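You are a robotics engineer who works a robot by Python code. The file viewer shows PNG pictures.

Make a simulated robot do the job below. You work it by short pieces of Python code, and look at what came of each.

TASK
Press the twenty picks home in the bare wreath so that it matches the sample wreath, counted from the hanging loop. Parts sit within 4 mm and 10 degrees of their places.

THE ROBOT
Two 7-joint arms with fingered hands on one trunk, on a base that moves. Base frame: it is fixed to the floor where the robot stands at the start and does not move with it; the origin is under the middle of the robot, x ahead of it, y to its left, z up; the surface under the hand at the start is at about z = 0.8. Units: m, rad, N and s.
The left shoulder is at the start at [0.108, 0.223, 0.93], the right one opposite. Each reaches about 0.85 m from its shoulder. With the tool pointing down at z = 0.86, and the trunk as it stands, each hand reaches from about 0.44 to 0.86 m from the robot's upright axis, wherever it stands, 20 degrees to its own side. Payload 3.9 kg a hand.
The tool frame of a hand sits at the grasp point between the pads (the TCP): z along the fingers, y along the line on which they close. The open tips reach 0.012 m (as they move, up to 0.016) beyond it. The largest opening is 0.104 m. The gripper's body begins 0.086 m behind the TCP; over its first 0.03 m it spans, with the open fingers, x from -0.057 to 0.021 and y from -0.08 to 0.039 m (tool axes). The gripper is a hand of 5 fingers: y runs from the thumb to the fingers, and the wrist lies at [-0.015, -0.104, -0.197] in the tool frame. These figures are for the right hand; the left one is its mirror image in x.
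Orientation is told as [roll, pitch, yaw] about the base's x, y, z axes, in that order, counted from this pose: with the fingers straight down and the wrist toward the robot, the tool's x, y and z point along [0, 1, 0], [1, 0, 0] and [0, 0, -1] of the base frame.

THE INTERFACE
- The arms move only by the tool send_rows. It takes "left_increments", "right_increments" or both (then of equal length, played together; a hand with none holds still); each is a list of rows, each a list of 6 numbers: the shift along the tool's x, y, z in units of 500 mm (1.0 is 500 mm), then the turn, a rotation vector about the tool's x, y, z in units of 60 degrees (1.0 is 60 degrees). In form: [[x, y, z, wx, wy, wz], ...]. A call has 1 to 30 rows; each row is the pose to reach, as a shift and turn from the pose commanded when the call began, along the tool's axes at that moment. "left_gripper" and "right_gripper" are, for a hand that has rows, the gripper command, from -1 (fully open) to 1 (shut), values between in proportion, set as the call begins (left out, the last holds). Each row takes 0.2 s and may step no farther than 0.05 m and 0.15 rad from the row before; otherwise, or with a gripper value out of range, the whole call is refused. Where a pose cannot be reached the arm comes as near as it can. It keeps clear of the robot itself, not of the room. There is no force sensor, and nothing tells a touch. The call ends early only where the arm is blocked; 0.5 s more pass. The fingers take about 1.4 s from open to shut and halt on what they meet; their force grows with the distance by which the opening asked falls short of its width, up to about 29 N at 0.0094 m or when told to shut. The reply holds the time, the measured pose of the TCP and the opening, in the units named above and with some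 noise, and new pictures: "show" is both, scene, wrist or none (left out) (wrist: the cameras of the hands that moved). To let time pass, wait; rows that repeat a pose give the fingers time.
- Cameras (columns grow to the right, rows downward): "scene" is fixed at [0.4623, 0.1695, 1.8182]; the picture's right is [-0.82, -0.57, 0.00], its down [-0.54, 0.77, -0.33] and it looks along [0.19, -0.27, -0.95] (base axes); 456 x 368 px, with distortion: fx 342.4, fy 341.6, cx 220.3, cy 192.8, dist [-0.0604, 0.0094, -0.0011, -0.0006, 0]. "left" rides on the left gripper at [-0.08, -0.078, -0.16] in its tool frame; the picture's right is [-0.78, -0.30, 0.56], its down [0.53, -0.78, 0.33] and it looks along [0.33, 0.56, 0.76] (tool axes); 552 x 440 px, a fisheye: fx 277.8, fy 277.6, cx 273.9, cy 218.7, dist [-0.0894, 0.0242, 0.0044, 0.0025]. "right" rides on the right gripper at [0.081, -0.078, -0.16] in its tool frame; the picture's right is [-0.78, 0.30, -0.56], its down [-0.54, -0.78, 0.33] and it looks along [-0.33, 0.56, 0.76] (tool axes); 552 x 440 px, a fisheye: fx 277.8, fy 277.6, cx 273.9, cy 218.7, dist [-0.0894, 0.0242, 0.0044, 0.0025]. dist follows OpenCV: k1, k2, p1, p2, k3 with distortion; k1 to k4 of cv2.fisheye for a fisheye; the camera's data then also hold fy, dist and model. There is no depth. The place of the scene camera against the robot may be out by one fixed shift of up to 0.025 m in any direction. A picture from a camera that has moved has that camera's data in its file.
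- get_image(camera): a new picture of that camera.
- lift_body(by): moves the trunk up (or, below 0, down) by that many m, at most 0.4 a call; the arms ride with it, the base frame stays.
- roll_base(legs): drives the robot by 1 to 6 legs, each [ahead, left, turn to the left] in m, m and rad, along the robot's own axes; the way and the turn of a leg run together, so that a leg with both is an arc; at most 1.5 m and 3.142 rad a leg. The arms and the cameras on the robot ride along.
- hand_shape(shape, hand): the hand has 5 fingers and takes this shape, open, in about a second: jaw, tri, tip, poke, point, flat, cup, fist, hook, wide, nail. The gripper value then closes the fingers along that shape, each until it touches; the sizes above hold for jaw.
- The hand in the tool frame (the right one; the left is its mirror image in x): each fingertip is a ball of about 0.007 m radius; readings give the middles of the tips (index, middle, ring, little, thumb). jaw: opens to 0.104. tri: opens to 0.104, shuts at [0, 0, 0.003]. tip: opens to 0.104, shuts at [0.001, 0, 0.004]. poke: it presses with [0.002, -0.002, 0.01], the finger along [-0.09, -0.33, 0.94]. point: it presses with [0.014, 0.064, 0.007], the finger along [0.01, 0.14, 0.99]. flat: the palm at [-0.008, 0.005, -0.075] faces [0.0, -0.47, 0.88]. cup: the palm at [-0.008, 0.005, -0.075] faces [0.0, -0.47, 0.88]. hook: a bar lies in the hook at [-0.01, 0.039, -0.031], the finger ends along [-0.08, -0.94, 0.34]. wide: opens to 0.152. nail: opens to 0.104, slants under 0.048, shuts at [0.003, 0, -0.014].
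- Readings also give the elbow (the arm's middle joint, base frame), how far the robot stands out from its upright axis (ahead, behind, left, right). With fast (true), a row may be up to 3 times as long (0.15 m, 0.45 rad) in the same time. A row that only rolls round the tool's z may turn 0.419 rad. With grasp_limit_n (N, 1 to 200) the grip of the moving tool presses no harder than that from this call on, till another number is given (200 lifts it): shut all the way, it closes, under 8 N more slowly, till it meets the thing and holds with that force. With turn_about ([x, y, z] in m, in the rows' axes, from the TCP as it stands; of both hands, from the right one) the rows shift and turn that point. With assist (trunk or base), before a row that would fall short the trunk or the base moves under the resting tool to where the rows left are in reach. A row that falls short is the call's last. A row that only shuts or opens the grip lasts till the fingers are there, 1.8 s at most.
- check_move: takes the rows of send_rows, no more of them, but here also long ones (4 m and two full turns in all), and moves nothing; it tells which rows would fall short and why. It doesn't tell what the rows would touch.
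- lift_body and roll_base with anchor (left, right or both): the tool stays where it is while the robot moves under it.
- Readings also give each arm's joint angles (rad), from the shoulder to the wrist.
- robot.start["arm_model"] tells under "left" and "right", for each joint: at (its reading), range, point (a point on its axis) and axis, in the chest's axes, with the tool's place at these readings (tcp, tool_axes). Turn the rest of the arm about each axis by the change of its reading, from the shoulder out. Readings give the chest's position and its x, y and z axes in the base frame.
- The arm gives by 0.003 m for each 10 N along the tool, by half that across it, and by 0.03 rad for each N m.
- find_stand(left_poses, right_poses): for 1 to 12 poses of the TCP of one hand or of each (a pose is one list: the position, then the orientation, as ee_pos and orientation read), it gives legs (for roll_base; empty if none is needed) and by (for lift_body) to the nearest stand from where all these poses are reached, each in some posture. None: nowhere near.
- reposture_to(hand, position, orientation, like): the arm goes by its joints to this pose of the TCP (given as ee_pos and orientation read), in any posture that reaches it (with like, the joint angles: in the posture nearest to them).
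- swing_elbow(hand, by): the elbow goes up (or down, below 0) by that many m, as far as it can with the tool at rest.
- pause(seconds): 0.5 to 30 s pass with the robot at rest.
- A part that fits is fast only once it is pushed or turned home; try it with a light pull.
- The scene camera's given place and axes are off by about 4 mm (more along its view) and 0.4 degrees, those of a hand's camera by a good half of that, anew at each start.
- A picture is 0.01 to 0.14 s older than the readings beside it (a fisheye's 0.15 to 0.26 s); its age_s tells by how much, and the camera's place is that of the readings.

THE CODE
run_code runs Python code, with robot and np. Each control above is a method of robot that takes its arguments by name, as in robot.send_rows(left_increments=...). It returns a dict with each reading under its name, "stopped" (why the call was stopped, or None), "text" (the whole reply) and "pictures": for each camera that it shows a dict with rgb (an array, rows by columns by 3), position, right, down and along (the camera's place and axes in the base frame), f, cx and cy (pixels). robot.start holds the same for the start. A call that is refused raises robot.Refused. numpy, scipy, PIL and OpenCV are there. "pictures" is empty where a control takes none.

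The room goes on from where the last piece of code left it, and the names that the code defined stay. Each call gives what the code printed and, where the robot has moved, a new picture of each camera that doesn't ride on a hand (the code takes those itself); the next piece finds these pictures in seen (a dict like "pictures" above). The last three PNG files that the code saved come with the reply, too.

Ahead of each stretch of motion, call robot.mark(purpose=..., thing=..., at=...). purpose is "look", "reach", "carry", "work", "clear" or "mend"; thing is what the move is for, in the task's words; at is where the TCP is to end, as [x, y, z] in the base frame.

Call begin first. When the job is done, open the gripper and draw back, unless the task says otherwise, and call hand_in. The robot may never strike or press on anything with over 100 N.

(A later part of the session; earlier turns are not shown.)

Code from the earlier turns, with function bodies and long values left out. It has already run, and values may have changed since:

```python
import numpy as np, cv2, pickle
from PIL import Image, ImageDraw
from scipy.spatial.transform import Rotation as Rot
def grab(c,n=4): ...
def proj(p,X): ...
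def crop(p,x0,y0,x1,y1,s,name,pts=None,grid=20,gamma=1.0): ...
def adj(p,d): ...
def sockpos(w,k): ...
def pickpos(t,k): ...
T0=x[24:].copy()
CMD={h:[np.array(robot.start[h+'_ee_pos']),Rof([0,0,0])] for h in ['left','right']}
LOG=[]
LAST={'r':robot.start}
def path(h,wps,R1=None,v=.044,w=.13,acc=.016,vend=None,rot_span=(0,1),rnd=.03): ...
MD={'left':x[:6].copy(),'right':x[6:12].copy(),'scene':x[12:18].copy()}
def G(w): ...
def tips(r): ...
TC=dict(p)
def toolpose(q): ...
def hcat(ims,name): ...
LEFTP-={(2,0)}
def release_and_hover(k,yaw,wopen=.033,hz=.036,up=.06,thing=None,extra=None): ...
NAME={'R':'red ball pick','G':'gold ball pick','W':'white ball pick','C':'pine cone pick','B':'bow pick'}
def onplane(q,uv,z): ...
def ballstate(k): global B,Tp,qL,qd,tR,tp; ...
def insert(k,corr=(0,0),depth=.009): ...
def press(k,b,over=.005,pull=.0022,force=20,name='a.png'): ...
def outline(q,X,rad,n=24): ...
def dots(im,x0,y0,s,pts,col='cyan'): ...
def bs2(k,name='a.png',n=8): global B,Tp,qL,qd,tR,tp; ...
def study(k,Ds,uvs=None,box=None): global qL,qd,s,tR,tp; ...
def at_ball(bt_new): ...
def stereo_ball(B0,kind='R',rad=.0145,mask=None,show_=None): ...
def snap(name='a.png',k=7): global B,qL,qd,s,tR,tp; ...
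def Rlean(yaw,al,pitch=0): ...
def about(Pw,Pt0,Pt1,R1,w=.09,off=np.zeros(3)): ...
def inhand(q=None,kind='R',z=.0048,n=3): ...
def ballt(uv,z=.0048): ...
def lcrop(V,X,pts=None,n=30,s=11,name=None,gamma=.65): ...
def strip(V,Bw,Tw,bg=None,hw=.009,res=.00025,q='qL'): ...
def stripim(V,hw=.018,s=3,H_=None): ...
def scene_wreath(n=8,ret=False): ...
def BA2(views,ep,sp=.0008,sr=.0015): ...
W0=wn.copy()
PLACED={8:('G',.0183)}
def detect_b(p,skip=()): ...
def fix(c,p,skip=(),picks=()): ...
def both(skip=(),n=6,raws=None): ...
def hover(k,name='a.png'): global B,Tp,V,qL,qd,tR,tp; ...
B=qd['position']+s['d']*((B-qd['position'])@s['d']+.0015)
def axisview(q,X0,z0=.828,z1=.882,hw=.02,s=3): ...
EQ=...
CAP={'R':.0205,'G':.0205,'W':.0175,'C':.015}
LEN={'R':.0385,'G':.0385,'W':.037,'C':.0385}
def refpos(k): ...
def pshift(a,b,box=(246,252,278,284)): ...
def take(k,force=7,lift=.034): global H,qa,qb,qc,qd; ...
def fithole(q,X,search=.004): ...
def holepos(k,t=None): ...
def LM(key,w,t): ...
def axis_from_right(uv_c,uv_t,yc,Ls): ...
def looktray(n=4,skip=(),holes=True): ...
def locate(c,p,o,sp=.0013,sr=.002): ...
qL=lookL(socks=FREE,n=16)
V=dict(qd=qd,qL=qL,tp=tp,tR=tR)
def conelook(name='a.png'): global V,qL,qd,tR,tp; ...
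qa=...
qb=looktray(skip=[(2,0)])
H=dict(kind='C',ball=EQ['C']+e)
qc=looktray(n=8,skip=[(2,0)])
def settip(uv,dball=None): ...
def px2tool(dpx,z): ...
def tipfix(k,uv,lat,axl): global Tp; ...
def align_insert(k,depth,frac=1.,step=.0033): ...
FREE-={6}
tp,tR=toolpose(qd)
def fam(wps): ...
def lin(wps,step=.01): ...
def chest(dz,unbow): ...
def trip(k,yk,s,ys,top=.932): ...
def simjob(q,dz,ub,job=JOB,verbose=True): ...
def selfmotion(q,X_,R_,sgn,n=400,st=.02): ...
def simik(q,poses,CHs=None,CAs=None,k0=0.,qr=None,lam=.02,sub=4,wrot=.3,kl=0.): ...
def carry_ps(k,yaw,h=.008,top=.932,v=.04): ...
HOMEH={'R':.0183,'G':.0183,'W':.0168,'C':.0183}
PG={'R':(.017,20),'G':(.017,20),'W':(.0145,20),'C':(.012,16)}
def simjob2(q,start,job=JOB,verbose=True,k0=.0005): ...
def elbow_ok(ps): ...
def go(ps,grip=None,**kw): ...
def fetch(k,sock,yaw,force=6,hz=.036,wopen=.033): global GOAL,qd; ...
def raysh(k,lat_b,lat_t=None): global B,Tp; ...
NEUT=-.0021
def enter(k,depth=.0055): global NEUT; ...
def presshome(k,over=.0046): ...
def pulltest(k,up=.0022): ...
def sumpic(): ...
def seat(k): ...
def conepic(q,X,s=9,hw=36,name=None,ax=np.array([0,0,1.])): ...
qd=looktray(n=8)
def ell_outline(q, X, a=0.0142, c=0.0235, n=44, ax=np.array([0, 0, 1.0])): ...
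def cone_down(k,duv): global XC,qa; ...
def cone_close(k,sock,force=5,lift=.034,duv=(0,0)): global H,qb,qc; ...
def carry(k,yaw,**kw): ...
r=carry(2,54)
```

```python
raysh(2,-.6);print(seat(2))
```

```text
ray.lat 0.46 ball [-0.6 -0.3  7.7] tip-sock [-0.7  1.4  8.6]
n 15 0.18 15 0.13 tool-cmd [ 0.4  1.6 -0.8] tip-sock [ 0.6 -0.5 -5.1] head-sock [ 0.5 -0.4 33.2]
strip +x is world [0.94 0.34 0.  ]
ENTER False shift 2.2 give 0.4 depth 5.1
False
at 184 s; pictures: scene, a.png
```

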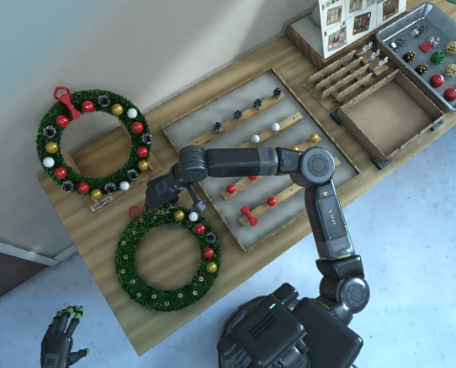

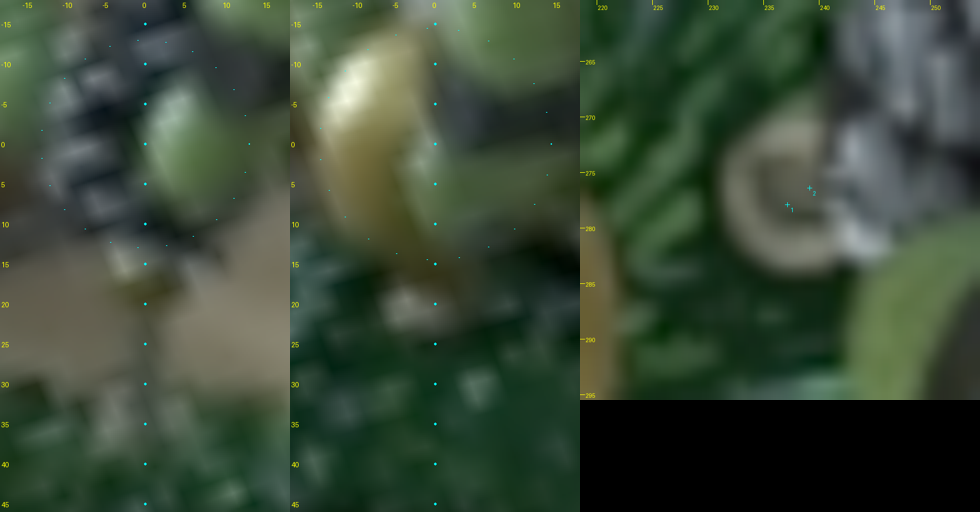

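```python
print(pshift(qc,qd),pshift(qc,qd,(244,258,258,278)),pshift(qc,qd,(266,254,284,274)),LAST['r']['right_grip_width'],np.array(LAST['r']['right_fingertips'])[[0,1,4]]*1e3)
im,lat=stripim(V)
hcat([crop(qc,225,238,297,300,9,None,gamma=.7,grid=10),crop(qd,225,238,297,300,9,None,gamma=.7,grid=10),im],'a.png')
```

```text
(array([2. , 2.6]), 0.64) (array([1.8, 3.2]), 0.77) (array([3. , 2.6]), 0.67) 0.0195 [[  8.7  15.3   3.4]
 [ -8.2  18.4   2.5]
 [ -0.4 -17.6   3. ]]
at 184 s; pictures: a.png
```

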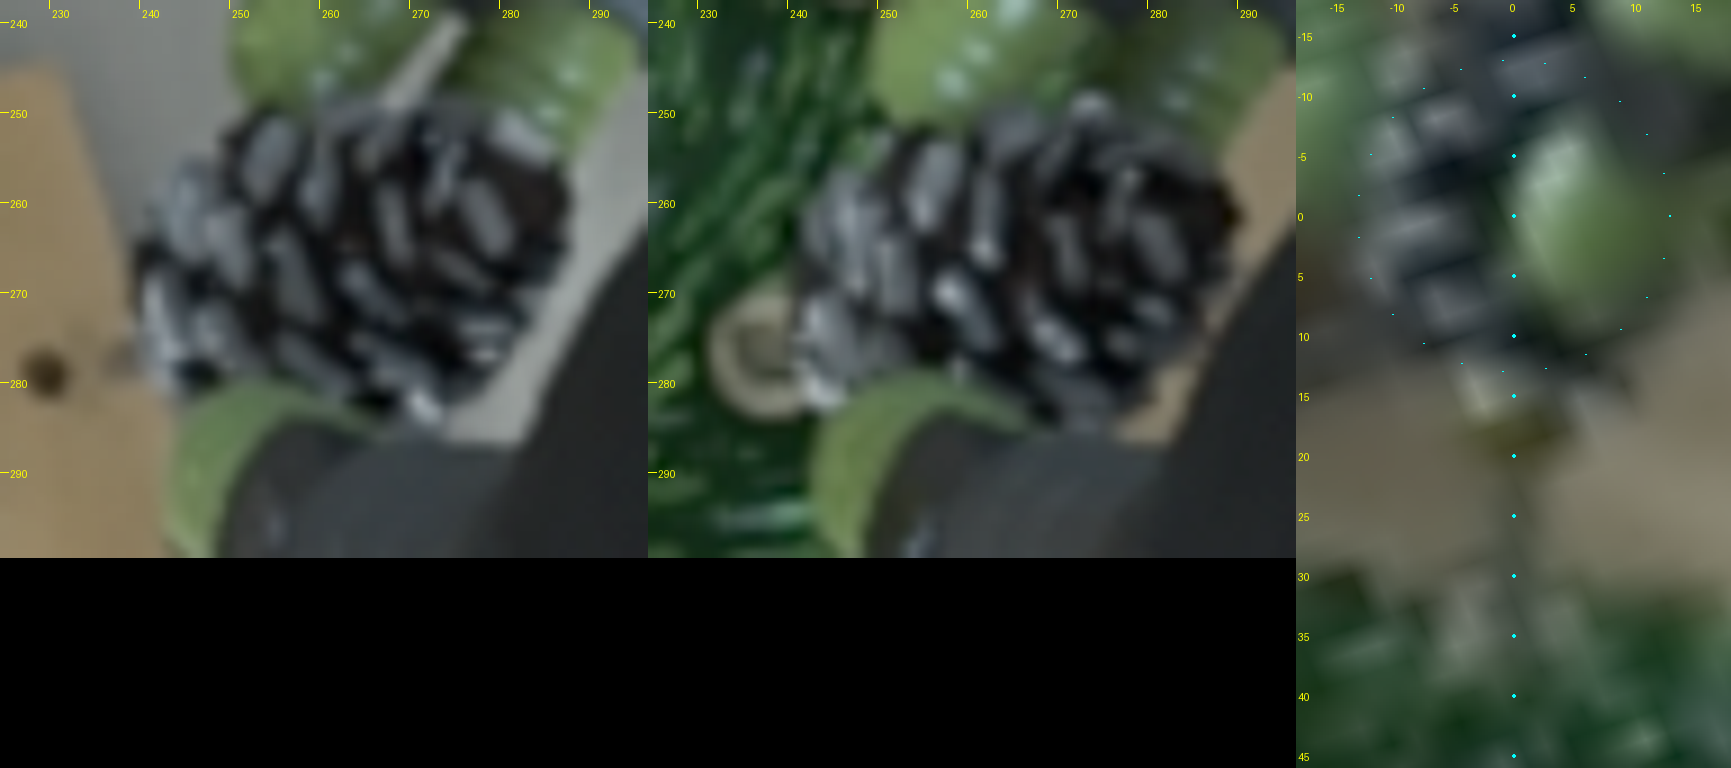

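```python
def presshome(k,over=.0046,latf=.8):
    S=sockpos(W0,k);c,R=CMD['right'];c=c.copy();kind=H['kind'];q0=qd;B_=tp+tR@H['ball'];d=(B_-S)[2]-HOMEH[kind]+over-((tp-c)[2]-NEUT);lat=-np.r_[(B_-S)[:2],0]*latf
    robot.mark(purpose='work',thing=f'press the {NAME[kind]} home in socket {k}',at=(c-[0,0,d]).tolist())
    r=go([(c+lat*min(1,f*3.5)-[0,0,d*f],R) for f in [.15,.35,.55,.72,.87,1]],G(PG[kind][0]),grasp_limit_n=PG[kind][1]);hover(k,'b.png')
    give=(tp-CMD['right'][0])[2]-NEUT;h=(B-S)[2]
    if kind not in 'RGW':print('pshift',pshift(q0,qd))
    ok=give>.0027 and h<HOMEH[kind]+.0011;print('PRESS',ok,'give',round(give*1e3,1),'h',round(h*1e3,1),'w',r['right_grip_width']);return ok
H['ball']=H['ball']+[-.0021,-.0007,0];H['tip']=H['tip']+[-.0015,-.0005,0];PG['C']=(.0135,15)
ok=presshome(2);print(ok and pulltest(2))
```

```text
n 13 0.24 15 0.13 tool-cmd [0.4 0.9 4.6] tip-sock [  0.2  -0.6 -19. ] head-sock [ 0.4 -1.1 19.2]
strip +x is world [ 0.94  0.34 -0.  ]
pshift (array([ 1.6, -0.6]), 0.75)
PRESS True give 5.6 h 19.2 w 0.0189
n 12 0.15 17 0.13 tool-cmd [-0.3  0.9 -2.4] tip-sock [ -0.7  -0.6 -18.2] head-sock [-0.3 -1.1 20.1]
strip +x is world [ 0.94  0.34 -0.01]
pshift (array([-0.6,  0.4]), 0.85)
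PULL False give -1.4 h 20.1 w 0.0185
False
at 187 s; pictures: scene, b.png, c.png
```

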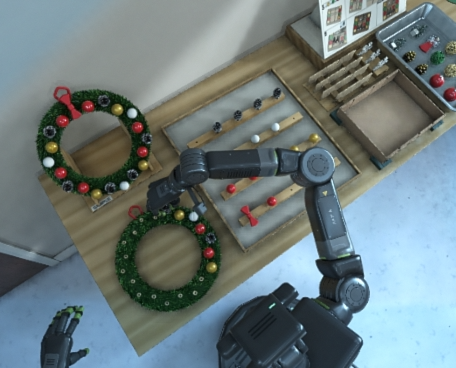

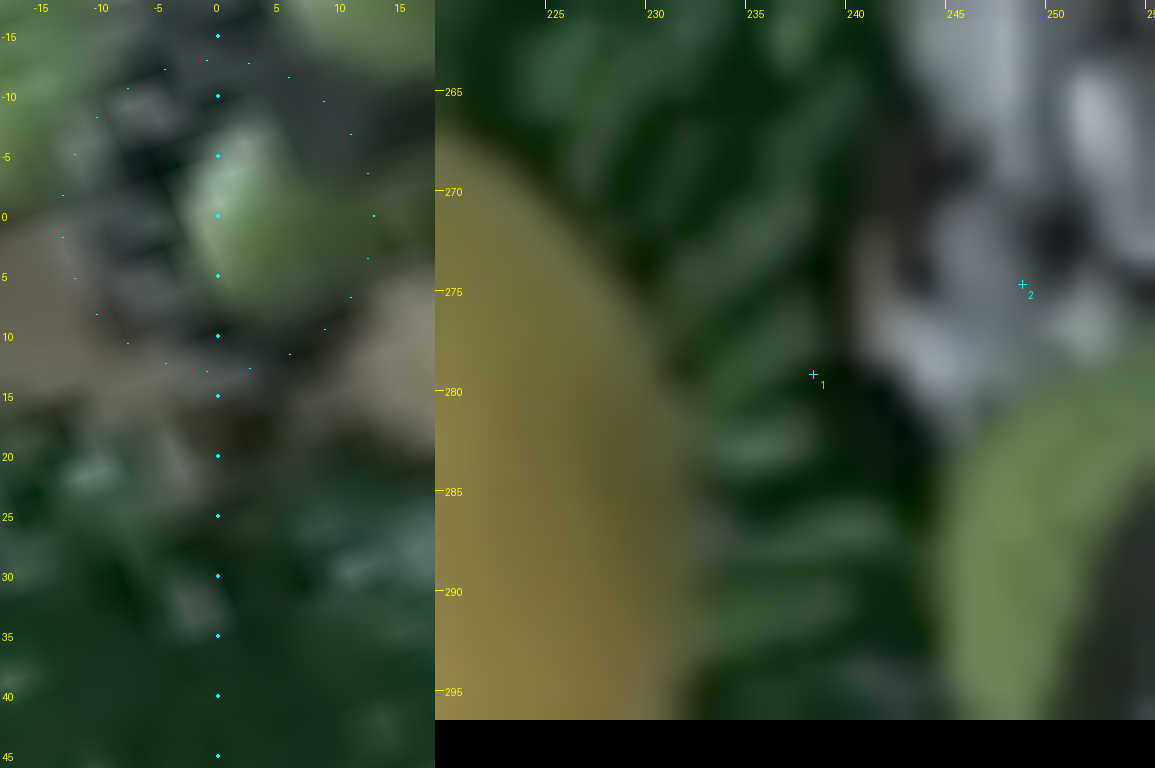

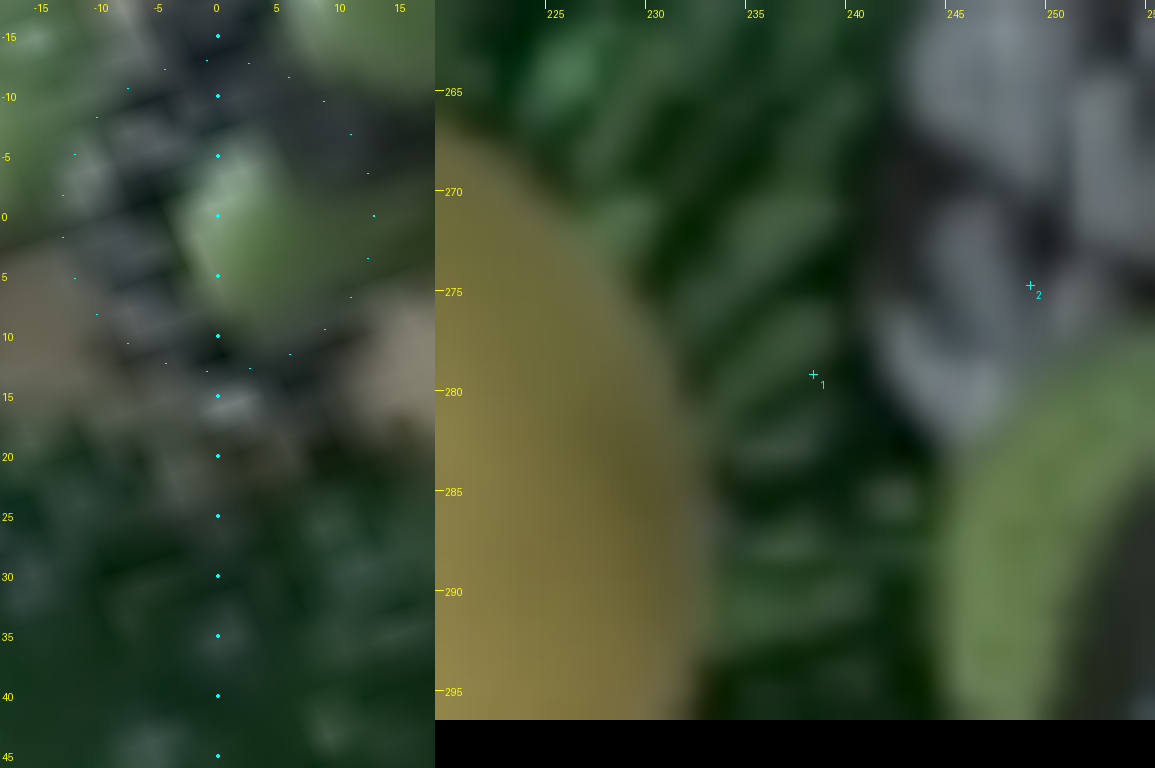

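```python
FREE.discard(2);PLACED[2]=('C',.0183);NAME['B']='bow pick';print(NAME)
release_and_hover((0,0),68,wopen=.032,hz=.04,up=.075);qd=looktray(n=8);print(list(qd['o']),qd['rms'],qd['e']*1e3,LAST['r']['right_elbow'])
XB=pickpos(T0,(0,0));u=proj(qd,XB)[0].round().astype(int)
crop(qd,u[0]-55,u[1]-55,u[0]+55,u[1]+55,9,'a.png',gamma=.8,grid=10,pts=proj(qd,[XB]))
qL2=fix('left',grab('left',8));hcat([conepic(qL2,sockpos(W0,k)+[0,0,.0215],s=14,hw=20) for k in (2,6)],'b.png')
```

```text
{'R': 'red ball pick', 'G': 'gold ball pick', 'W': 'white ball pick', 'C': 'pine cone pick', 'B': 'bow pick'}
[('p', (0, 1)), ('p', (1, 1)), ('h', (2, 1))] 0.10541404416359207 [-1.2136 -0.9281 -0.7426  0.5007 -0.4647 -0.2878] [0.2921, -0.3876, 0.9735]
at 191 s; pictures: scene, a.png, b.png
```

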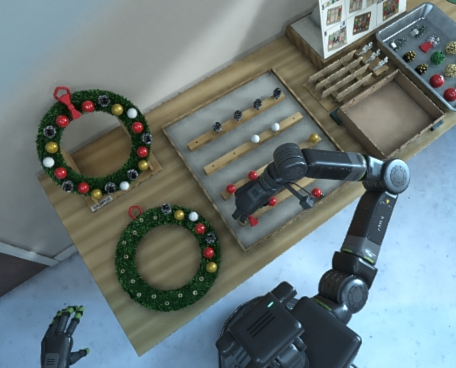

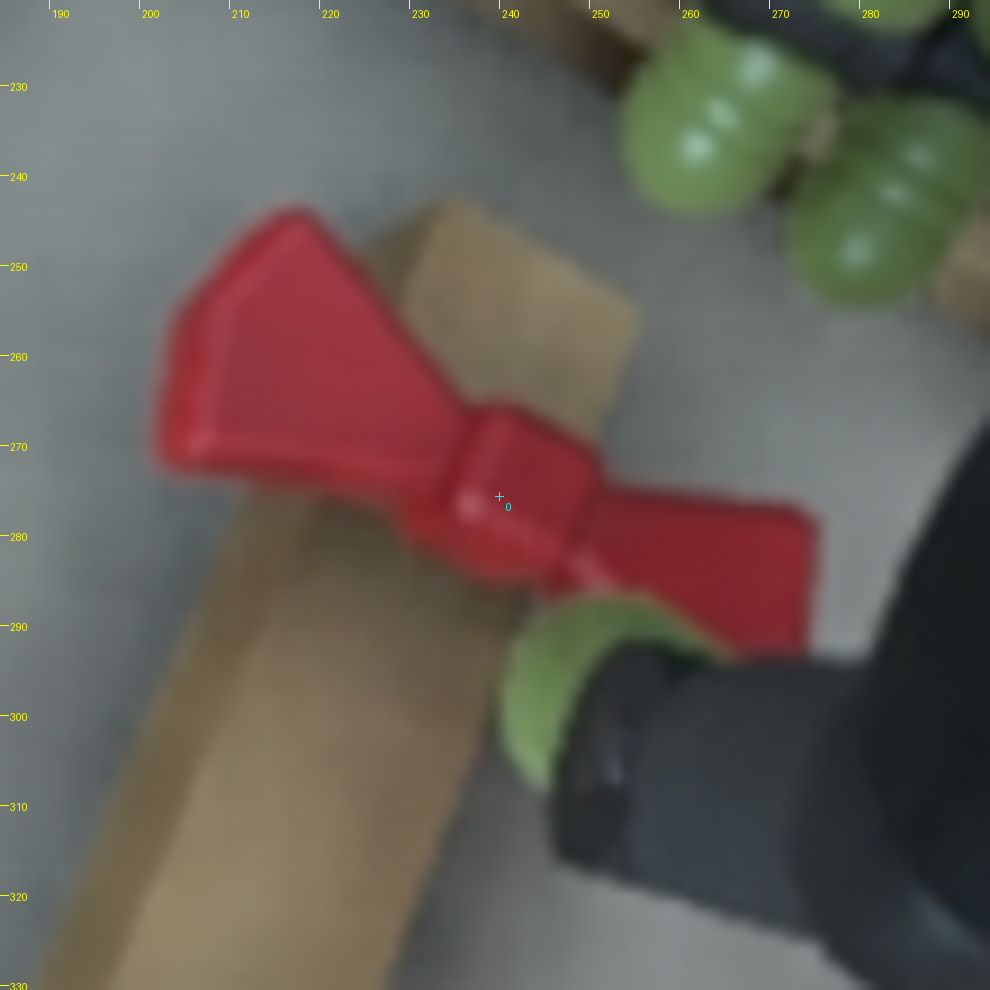

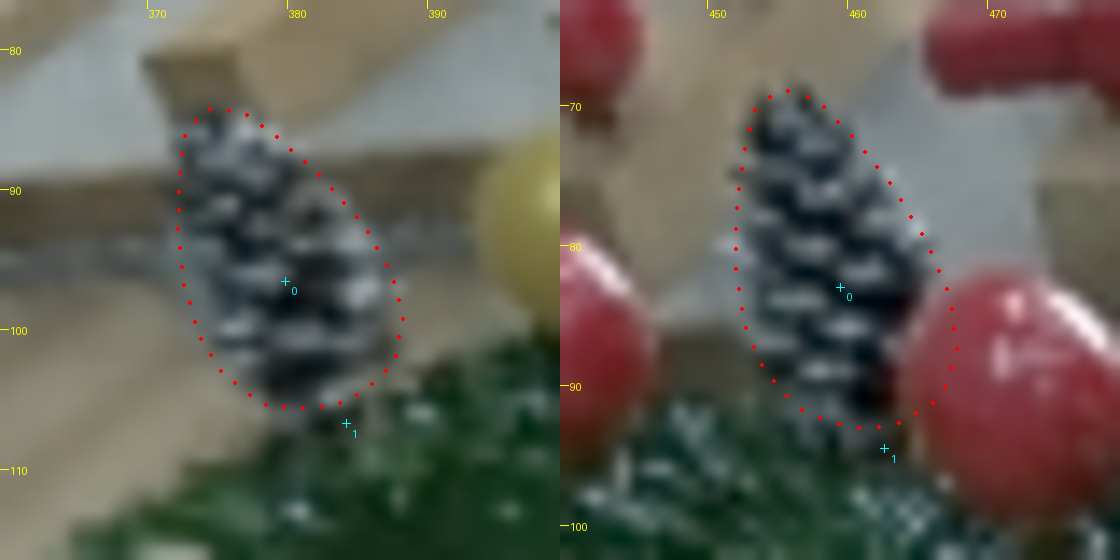

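```python
def bowmodel(X,R,L=.0325,w0=.0048,w1=.0128,t=.0042,kn=(.006,.006,.0062)):
    """wire model: columns of R = long axis, cross axis, up"""
    E=[]
    for s in (1,-1):
        P=[(s*.005,w0),(s*(L-.002),w1),(s*L,0),(s*(L-.002),-w1),(s*.005,-w0)]
        for z in (t,-t):E+=[((*P[i],z),(*P[i+1],z)) for i in range(4)]
        E+=[((*P[i],t),(*P[i],-t)) for i in (1,3)]
    a,b,c=kn
    for z in (c,-c):E+=[((a,b,z),(a,-b,z)),((a,-b,z),(-a,-b,z)),((-a,-b,z),(-a,b,z)),((-a,b,z),(a,b,z))]
    return np.array(E)@R.T+X
def bowpic(q,X,R,s=8,hw=55,**kw):
    u=proj(q,X)[0].round().astype(int);im=crop(q,u[0]-hw,u[1]-hw*3//4,u[0]+hw,u[1]+hw*3//4,s,None,gamma=.8,grid=10,pts=proj(q,[X]));d=ImageDraw.Draw(im)
    for e in bowmodel(X,R,**kw):
        a=(proj(q,e)-[u[0]-hw,u[1]-hw*3//4]+.5)*s;d.line([tuple(a[0]),tuple(a[1])],fill='cyan')
    return im
Rz=lambda d:Rot.from_euler('z',np.radians(d)).as_matrix()
hcat([bowpic(qd,XB,Rz(-22)),bowpic(qL2,XB,Rz(-22),s=20,hw=22)],'a.png')
```

```text
at 191 s; pictures: a.png
```

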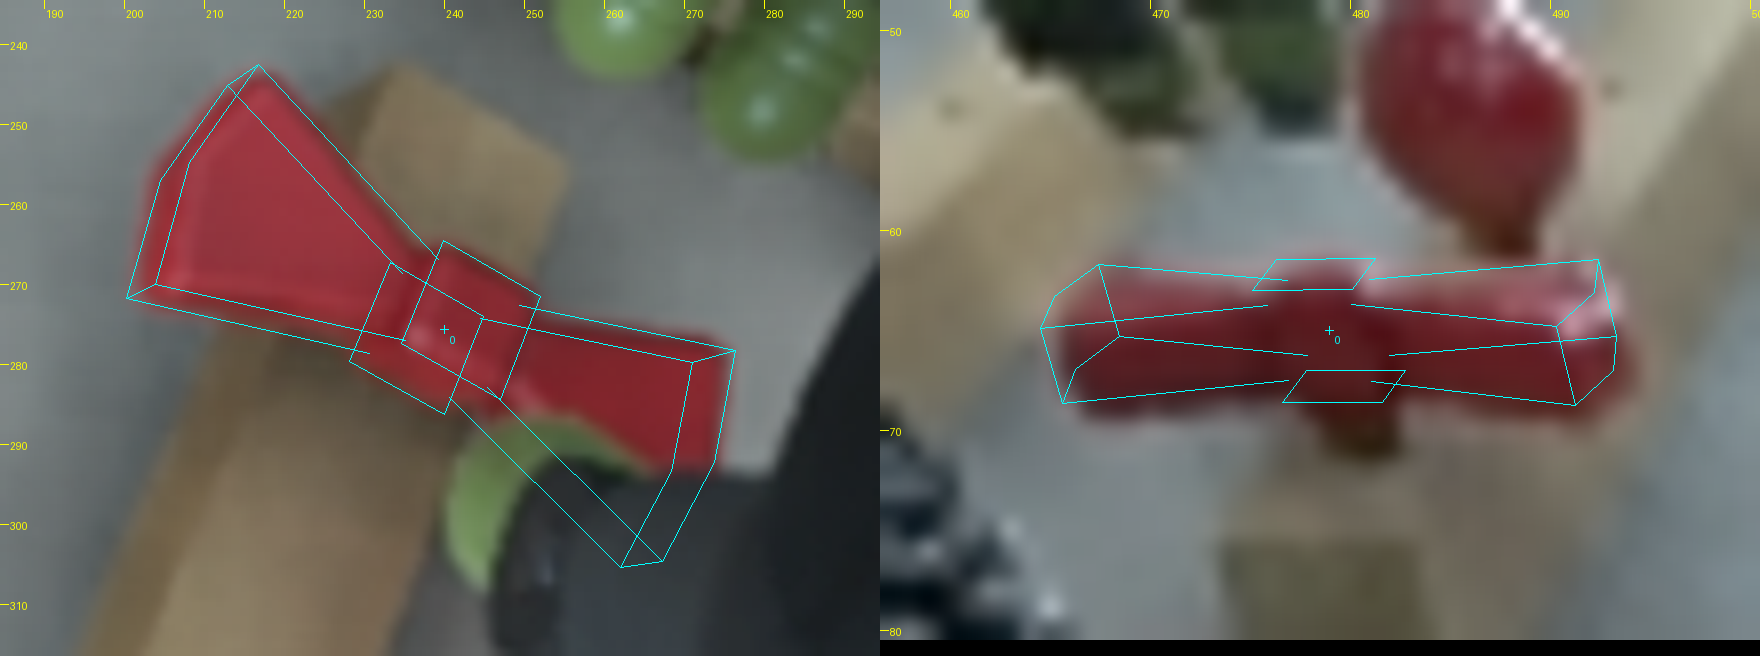

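```python
EQ['B']=np.array([0,-.0002,.0042]);LEN['B']=.0323;HOMEH['B']=.0121;CAP['B']=.004;PG['B']=(.001,18)
XB2=onplane(qd,proj(qd,XB)[0]+[.2,.3],XB[2]-.0003);tp,tR=toolpose(qd);d=XB2-tp-tR@EQ['B']
go(path('right',[CMD['right'][0]+d]),G(.022));qa=looktray(n=8,skip=[(0,0)]);tp,tR=toolpose(qa)
print('n',len(qa['o']),'err',((tR.T@(XB2-tp)-EQ['B'])*1e3).round(1),'tool-cmd',((tp-CMD['right'][0])*1e3).round(1),np.array(LAST['r']['right_fingertips'])[[0,1,4]]*1e3)
qL2=fix('left',grab('left',8));hcat([bowpic(qa,XB2,Rz(-22)),bowpic(qL2,XB2,Rz(-22),s=20,hw=22)],'a.png')
```

```text
n 3 err [ 0.6 -0.4 -1.9] tool-cmd [ 0.1  0.1 -1.5] [[  8.1  14.6   3.1]
 [ -9.5  14.5   3.5]
 [  0.7 -11.8   1. ]]
at 193 s; pictures: scene, a.png
```

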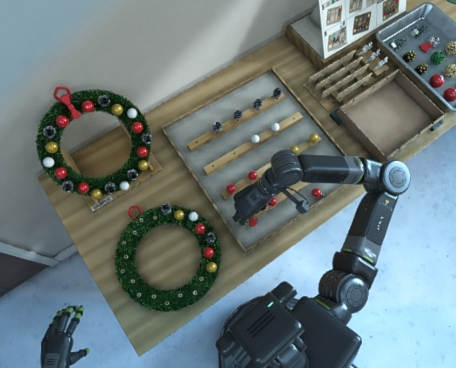

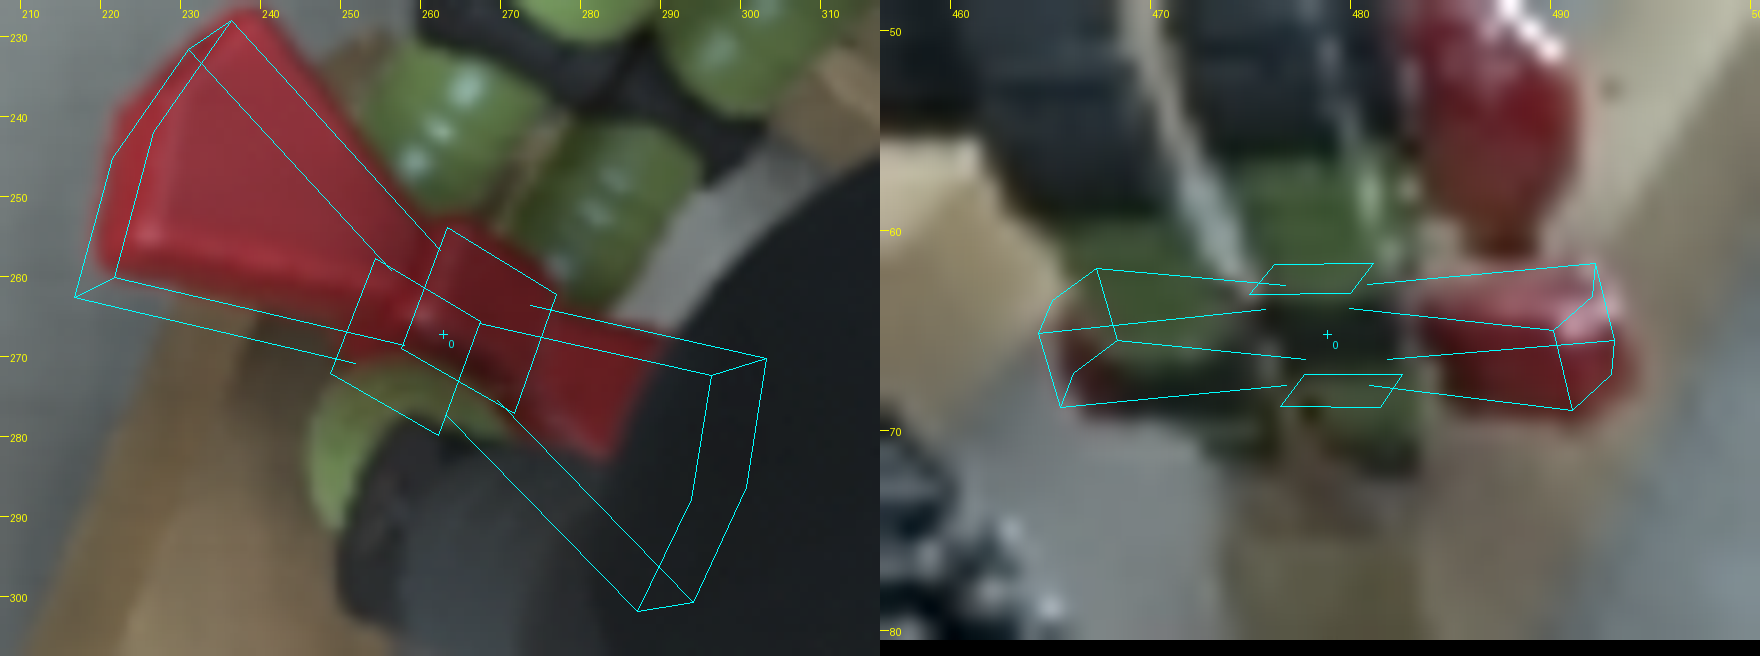

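```python
r=LAST['r'];print(r['right_grip_width'],r['right_fingertips'],G(.022),[ (round(l[5],4),l[6]) for l in LOG[-4:]]);print(r['text'][-400:])
qa2=looktray(n=8,skip=[(0,0)]);print(pshift(qa,qa2));crop(qa2,200,200,330,320,8,'a.png',gamma=.8,grid=10)
```

```text
0.0212 [[0.0081, 0.0146, 0.0031], [-0.0095, 0.0145, 0.0035], [-0.0254, -0.0066, -0.0576], [-0.0359, -0.0079, -0.0646], [0.0007, -0.0118, 0.001]] 0.5686274509803921 [(0.0189, 185.7), (0.0185, 187.1), (0.0329, 191.5), (0.0212, 192.5)]
094, 2.152, -1.264, -0.508]
right_elbow: [0.2878, -0.3874, 0.9588]
right joints allow a turn about the tool's z of: [3.491, -2.793]
trunk travel left (down, up): [-0.072, 0.319]
robot x, y, heading: [0.1513, 0.1709, -0.123]
stands out: [0.623, 0.453, 0.609, 0.603]
chest position: [0.2236, 0.1586, 0.9367]
chest axes: [[0.9268, -0.1139, -0.3578], [0.1219, 0.9925, -0.0003], [0.3552, -0.0433, 0.9338]]
(array([0., 0.]), 1.0)
at 193 s; pictures: a.png
```

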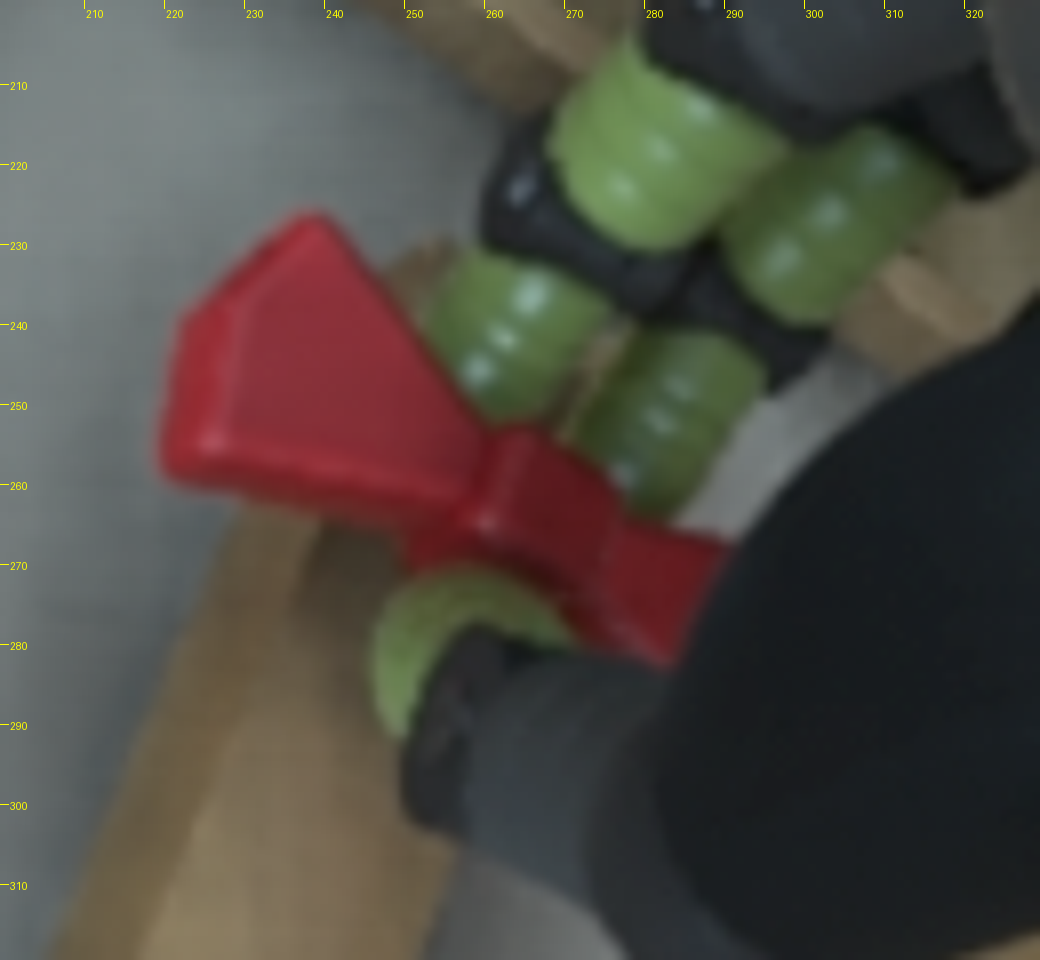

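```python
c,R=CMD['right'];r=go([(c,R),(c,R)],G(CAP['B']),grasp_limit_n=6);qb=looktray(n=8,skip=[(0,0)]);print('closed',r['right_grip_width'],np.array(r['right_fingertips'])[[0,1,4]]*1e3)
tp,tR=toolpose(qb);print((tR.T@(XB2-tp)*1e3).round(1))
qL2=fix('left',grab('left',8));hcat([bowpic(qb,XB2,Rz(-22)),bowpic(qL2,XB2,Rz(-22),s=20,hw=22)],'a.png')
```

```text
closed 0.0088 [[  8.   11.4   4.1]
 [ -8.1  11.    3.9]
 [  0.1 -13.4   2.3]]
[ 0.9 -0.7  2.5]
at 194 s; pictures: scene, a.png
```

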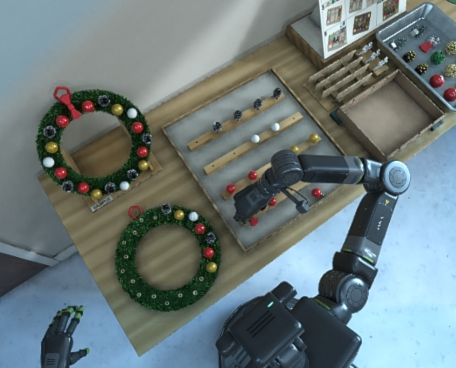

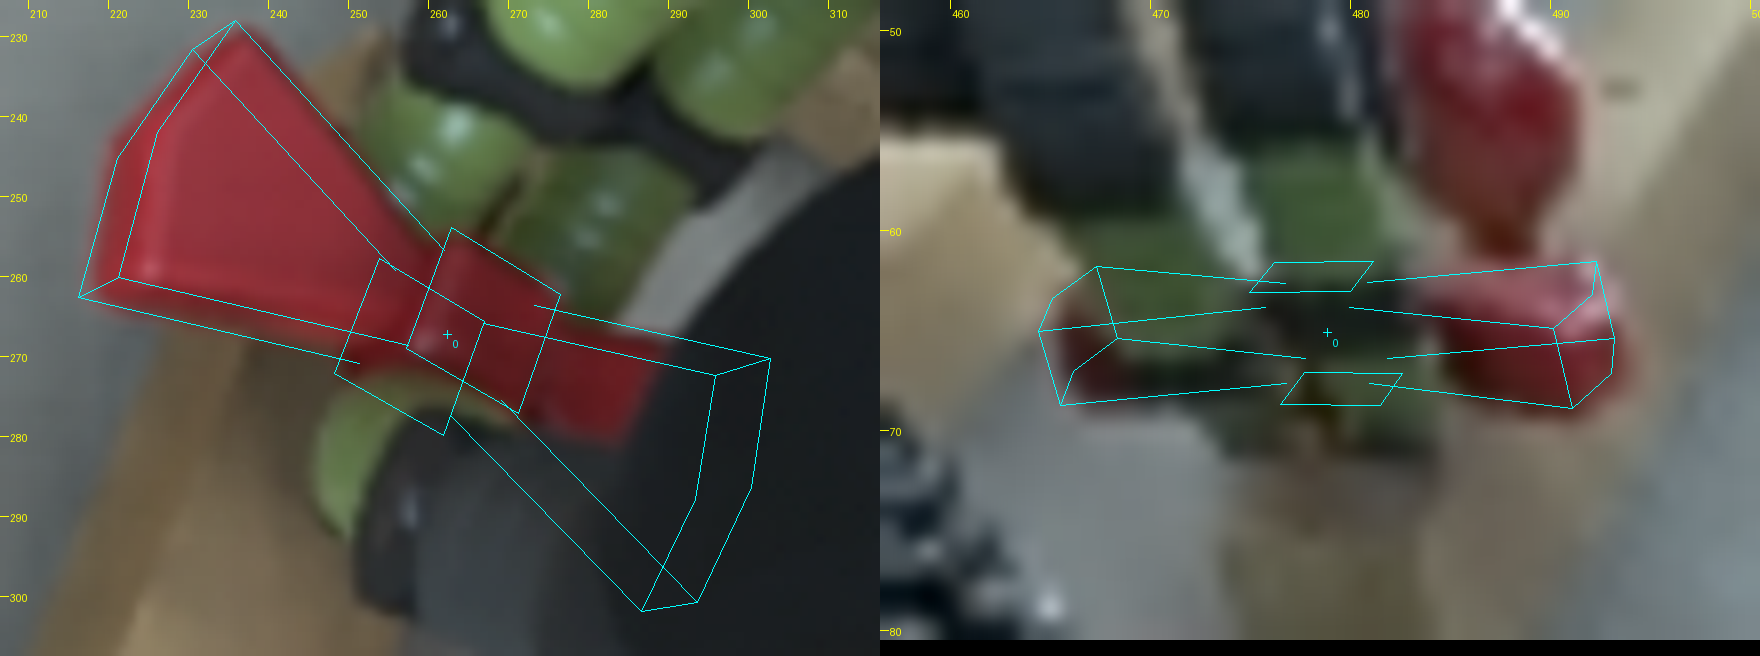

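```python
LEFTP.discard((0,0));tp,tR=toolpose(qb);H=dict(kind='B',ball=tR.T@(XB2-tp));RB=tR.T@Rz(-22);H['tip']=H['ball']+[0,0,LEN['B']]
robot.mark(purpose='carry',thing='bow pick to socket 0',at=(sockpos(W0,0)+[0,0,.015]).tolist())
c,R=CMD['right'];r=go([(c+[0,0,z],R) for z in np.array([.12,.3,.53,.77,1])*.034]);qc=looktray(n=8);print('lifted',r['right_grip_width'],np.array(r['right_fingertips'])[[0,1,4]]*1e3)
tp,tR=toolpose(qc);tc=adj(TC,MD['right']);u=proj(tc,H['tip'])[0];v=u.round().astype(int);print(u,H)
qL2=fix('left',grab('left',8))
hcat([bowpic(qc,tp+tR@H['ball'],tR@RB),crop(qc,v[0]-12,v[1]-12,v[0]+13,v[1]+13,24,None,gamma=.8,grid=2,pts=[u])],'a.png');bowpic(qL2,tp+tR@H['ball'],tR@RB,s=18,hw=26).save('b.png')
```

```text
lifted 0.0082 [[  8.   11.4   4.1]
 [ -8.1  11.    3.9]
 [  0.1 -13.4   2.3]]
[241.1947 274.7882] {'kind': 'B', 'ball': array([ 0.0009, -0.0007,  0.0025]), 'tip': array([ 0.0009, -0.0007,  0.0348])}
at 196 s; pictures: scene, a.png, b.png
```

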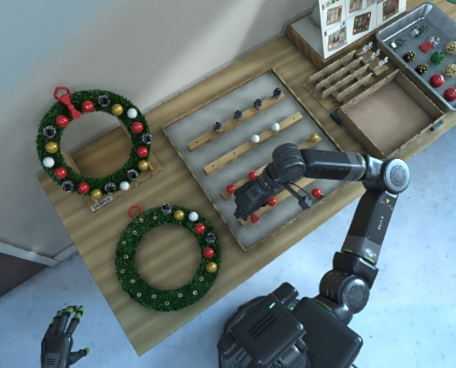

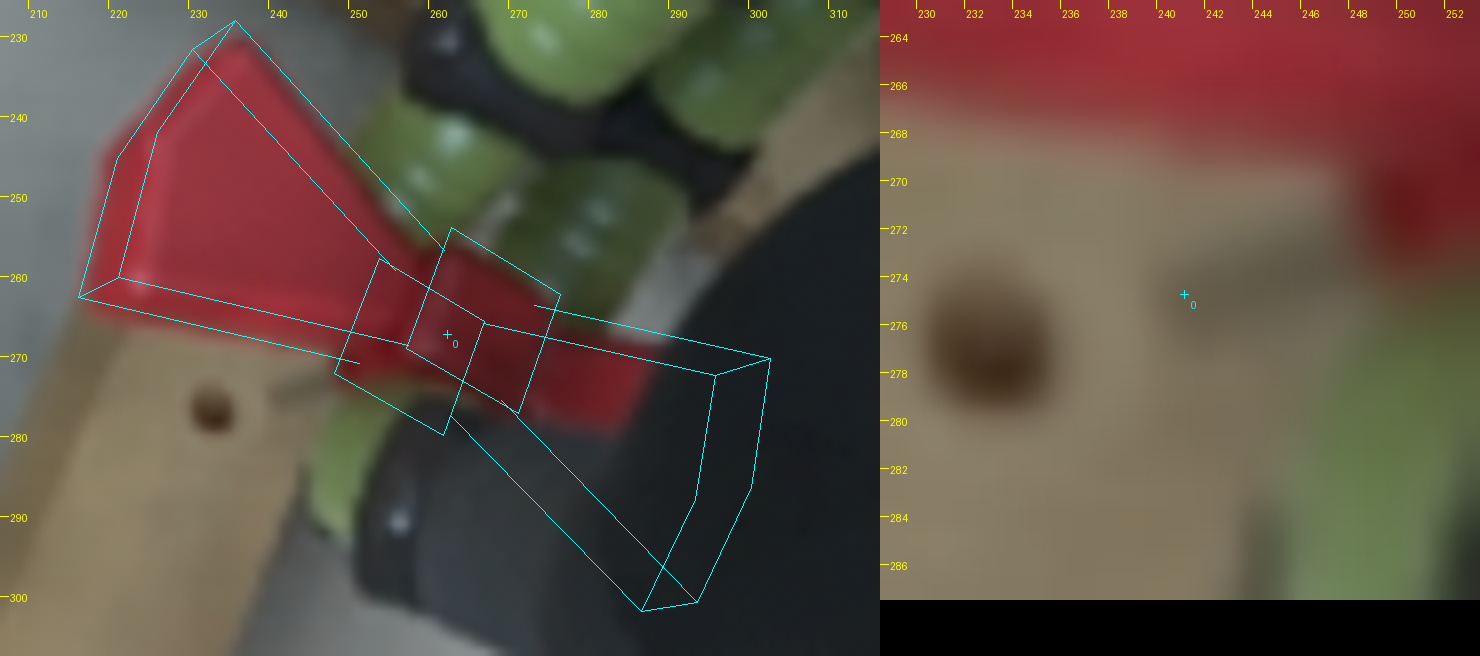

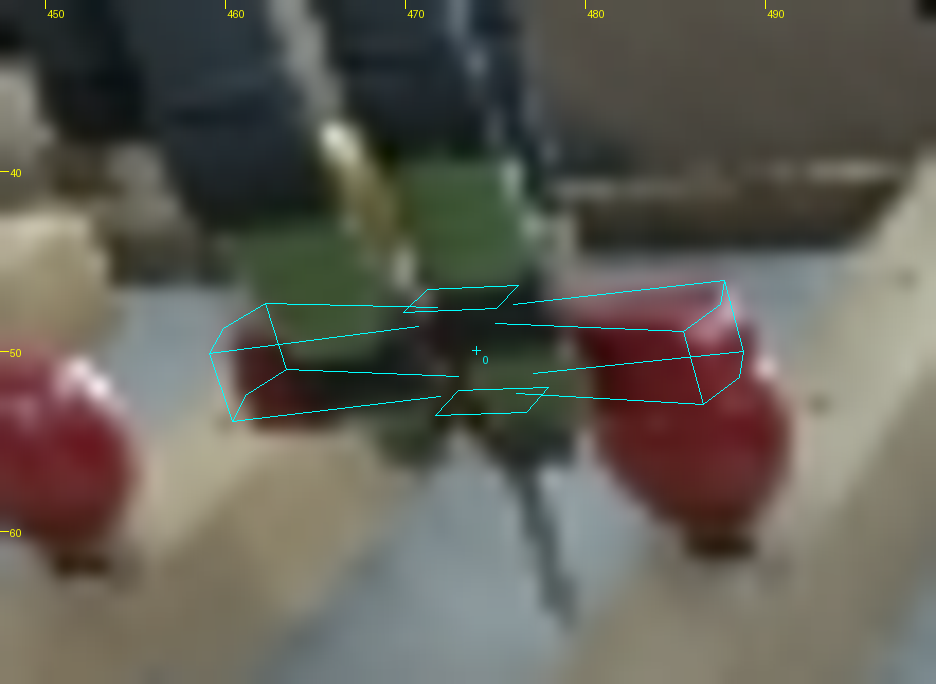

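```python
qs_=adj(grab('scene',2),MD['scene']);print([onplane(qs_,np.array(u,float),.805).round(3) for u in [(93,211),(112,200),(162,170)]],onplane(qs_,np.array([96.,194.]),.86).round(3))
H['ball']=ballt(proj(tc,H['ball'])[0]+[-.3,.7],.003);settip([241.9,275.0]);RB=Rot.from_euler('z',np.radians(-2)).as_matrix()@RB
r=carry(0,71.5,top=.945);print(r['right_joint angles'],r['right_elbow'],r['right_grip_width']);hover(0);print(pshift(qc,qd,(214,235,246,268)))
print('bow azimuth',np.degrees(np.arctan2(*(tR@RB)[1::-1,0])),'want',np.degrees(W0[3]))
hcat([bowpic(qd,B,tR@RB),bowpic(qL,B,tR@RB,s=14,hw=32)],'b.png')
```

```text
[array([0.959, 0.14 , 0.805]), array([0.933, 0.078, 0.805]), array([ 0.867, -0.093,  0.805])] [0.96  0.096 0.86 ]
tip-head [ 0.   0.1 32.3]
[2.19, 0.265, -1.578, 0.953, 2.142, -1.258, -0.688] [0.5313, -0.1722, 1.0098] 0.0081
n 11 0.15 15 0.18 tool-cmd [-0.6  2.3 -1.2] tip-sock [-0.7  1.9  7.4] head-sock [-0.6  1.9 39.7]
strip +x is world [ 0.88  0.48 -0.  ]
(array([8. , 6.8]), 0.37)
bow azimuth -16.647236860609755 want -16.679746277422144
at 199 s; pictures: scene, a.png, b.png
```

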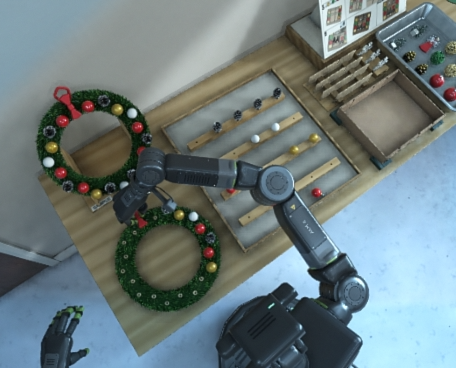

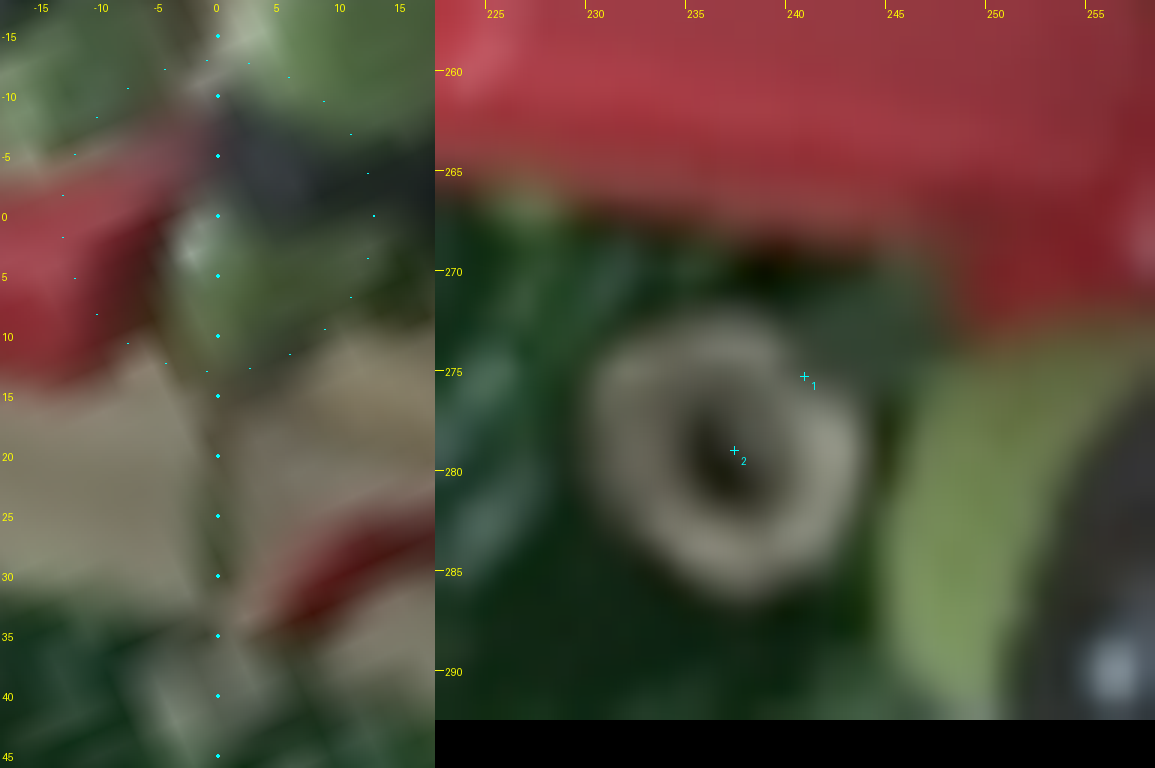

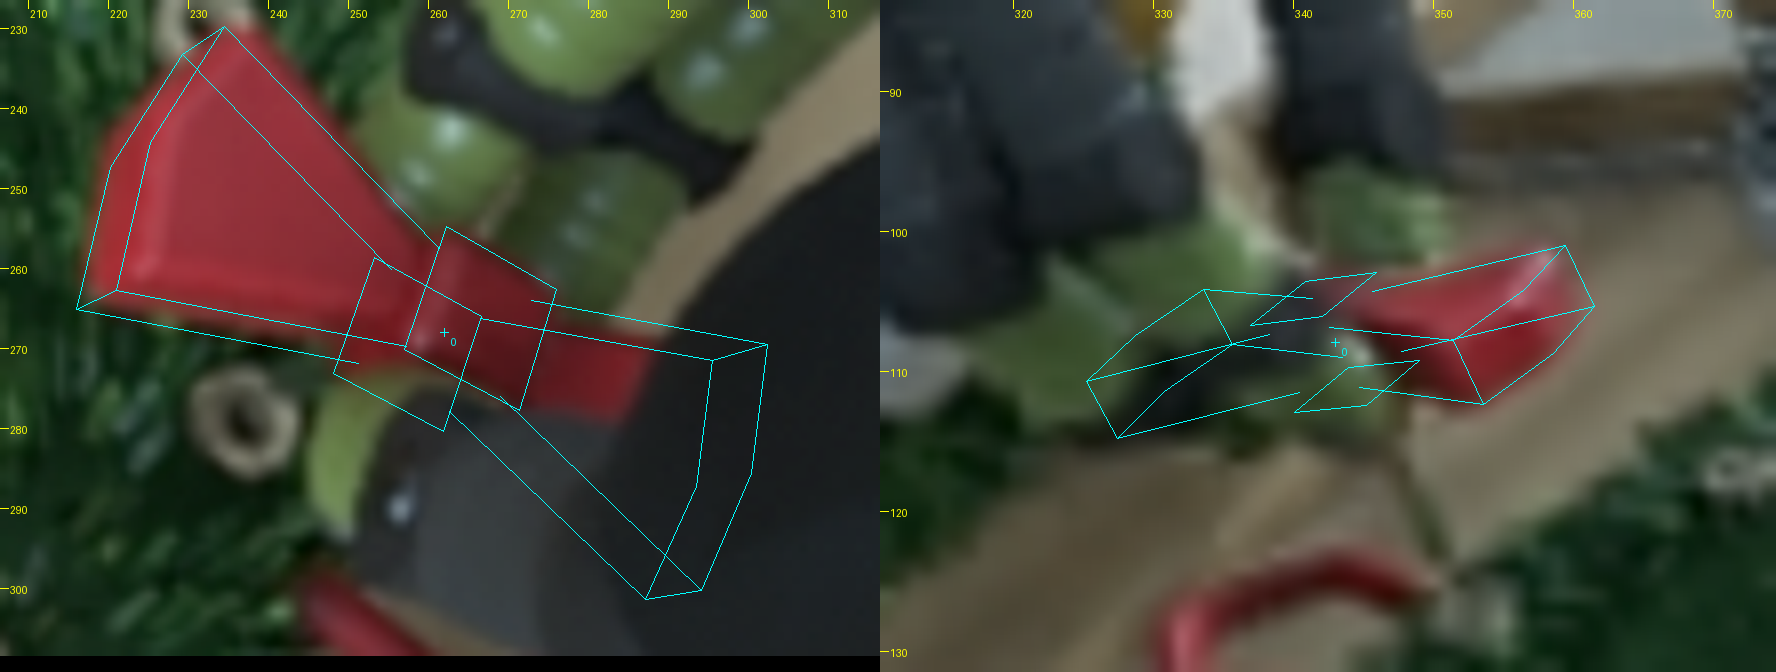

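```python
ok=seat(0);print(ok);hcat([bowpic(qd,B,tR@RB),bowpic(qL,B,tR@RB,s=14,hw=32)],'b.png')
```

```text
n 12 0.16 15 0.14 tool-cmd [-0.2  1.3  0.4] tip-sock [ 0.4 -1.1 -3.9] head-sock [ 0.5 -1.  28.4]
strip +x is world [ 0.88  0.48 -0.  ]
ENTER True shift 0.1 give 1.6 depth 3.9
n 12 0.16 15 0.16 tool-cmd [-0.8  2.   5.1] tip-sock [ -0.4   0.5 -19.3] head-sock [-0.5  0.5 13. ]
strip +x is world [0.88 0.48 0.  ]
pshift (array([ 1.4, -0.4]), 0.82)
PRESS True give 5.5 h 13.0 w 0.0072
n 12 0.15 15 0.15 tool-cmd [-0.2  1.4 -3.5] tip-sock [ -0.1  -0.1 -20.2] head-sock [ 0.1 -0.  12.1]
strip +x is world [ 0.88  0.48 -0.01]
pshift (array([-0.4, -0.2]), 0.91)
PULL True give -3.1 h 12.1 w 0.006
True
at 203 s; pictures: scene, a.png, b.png
```

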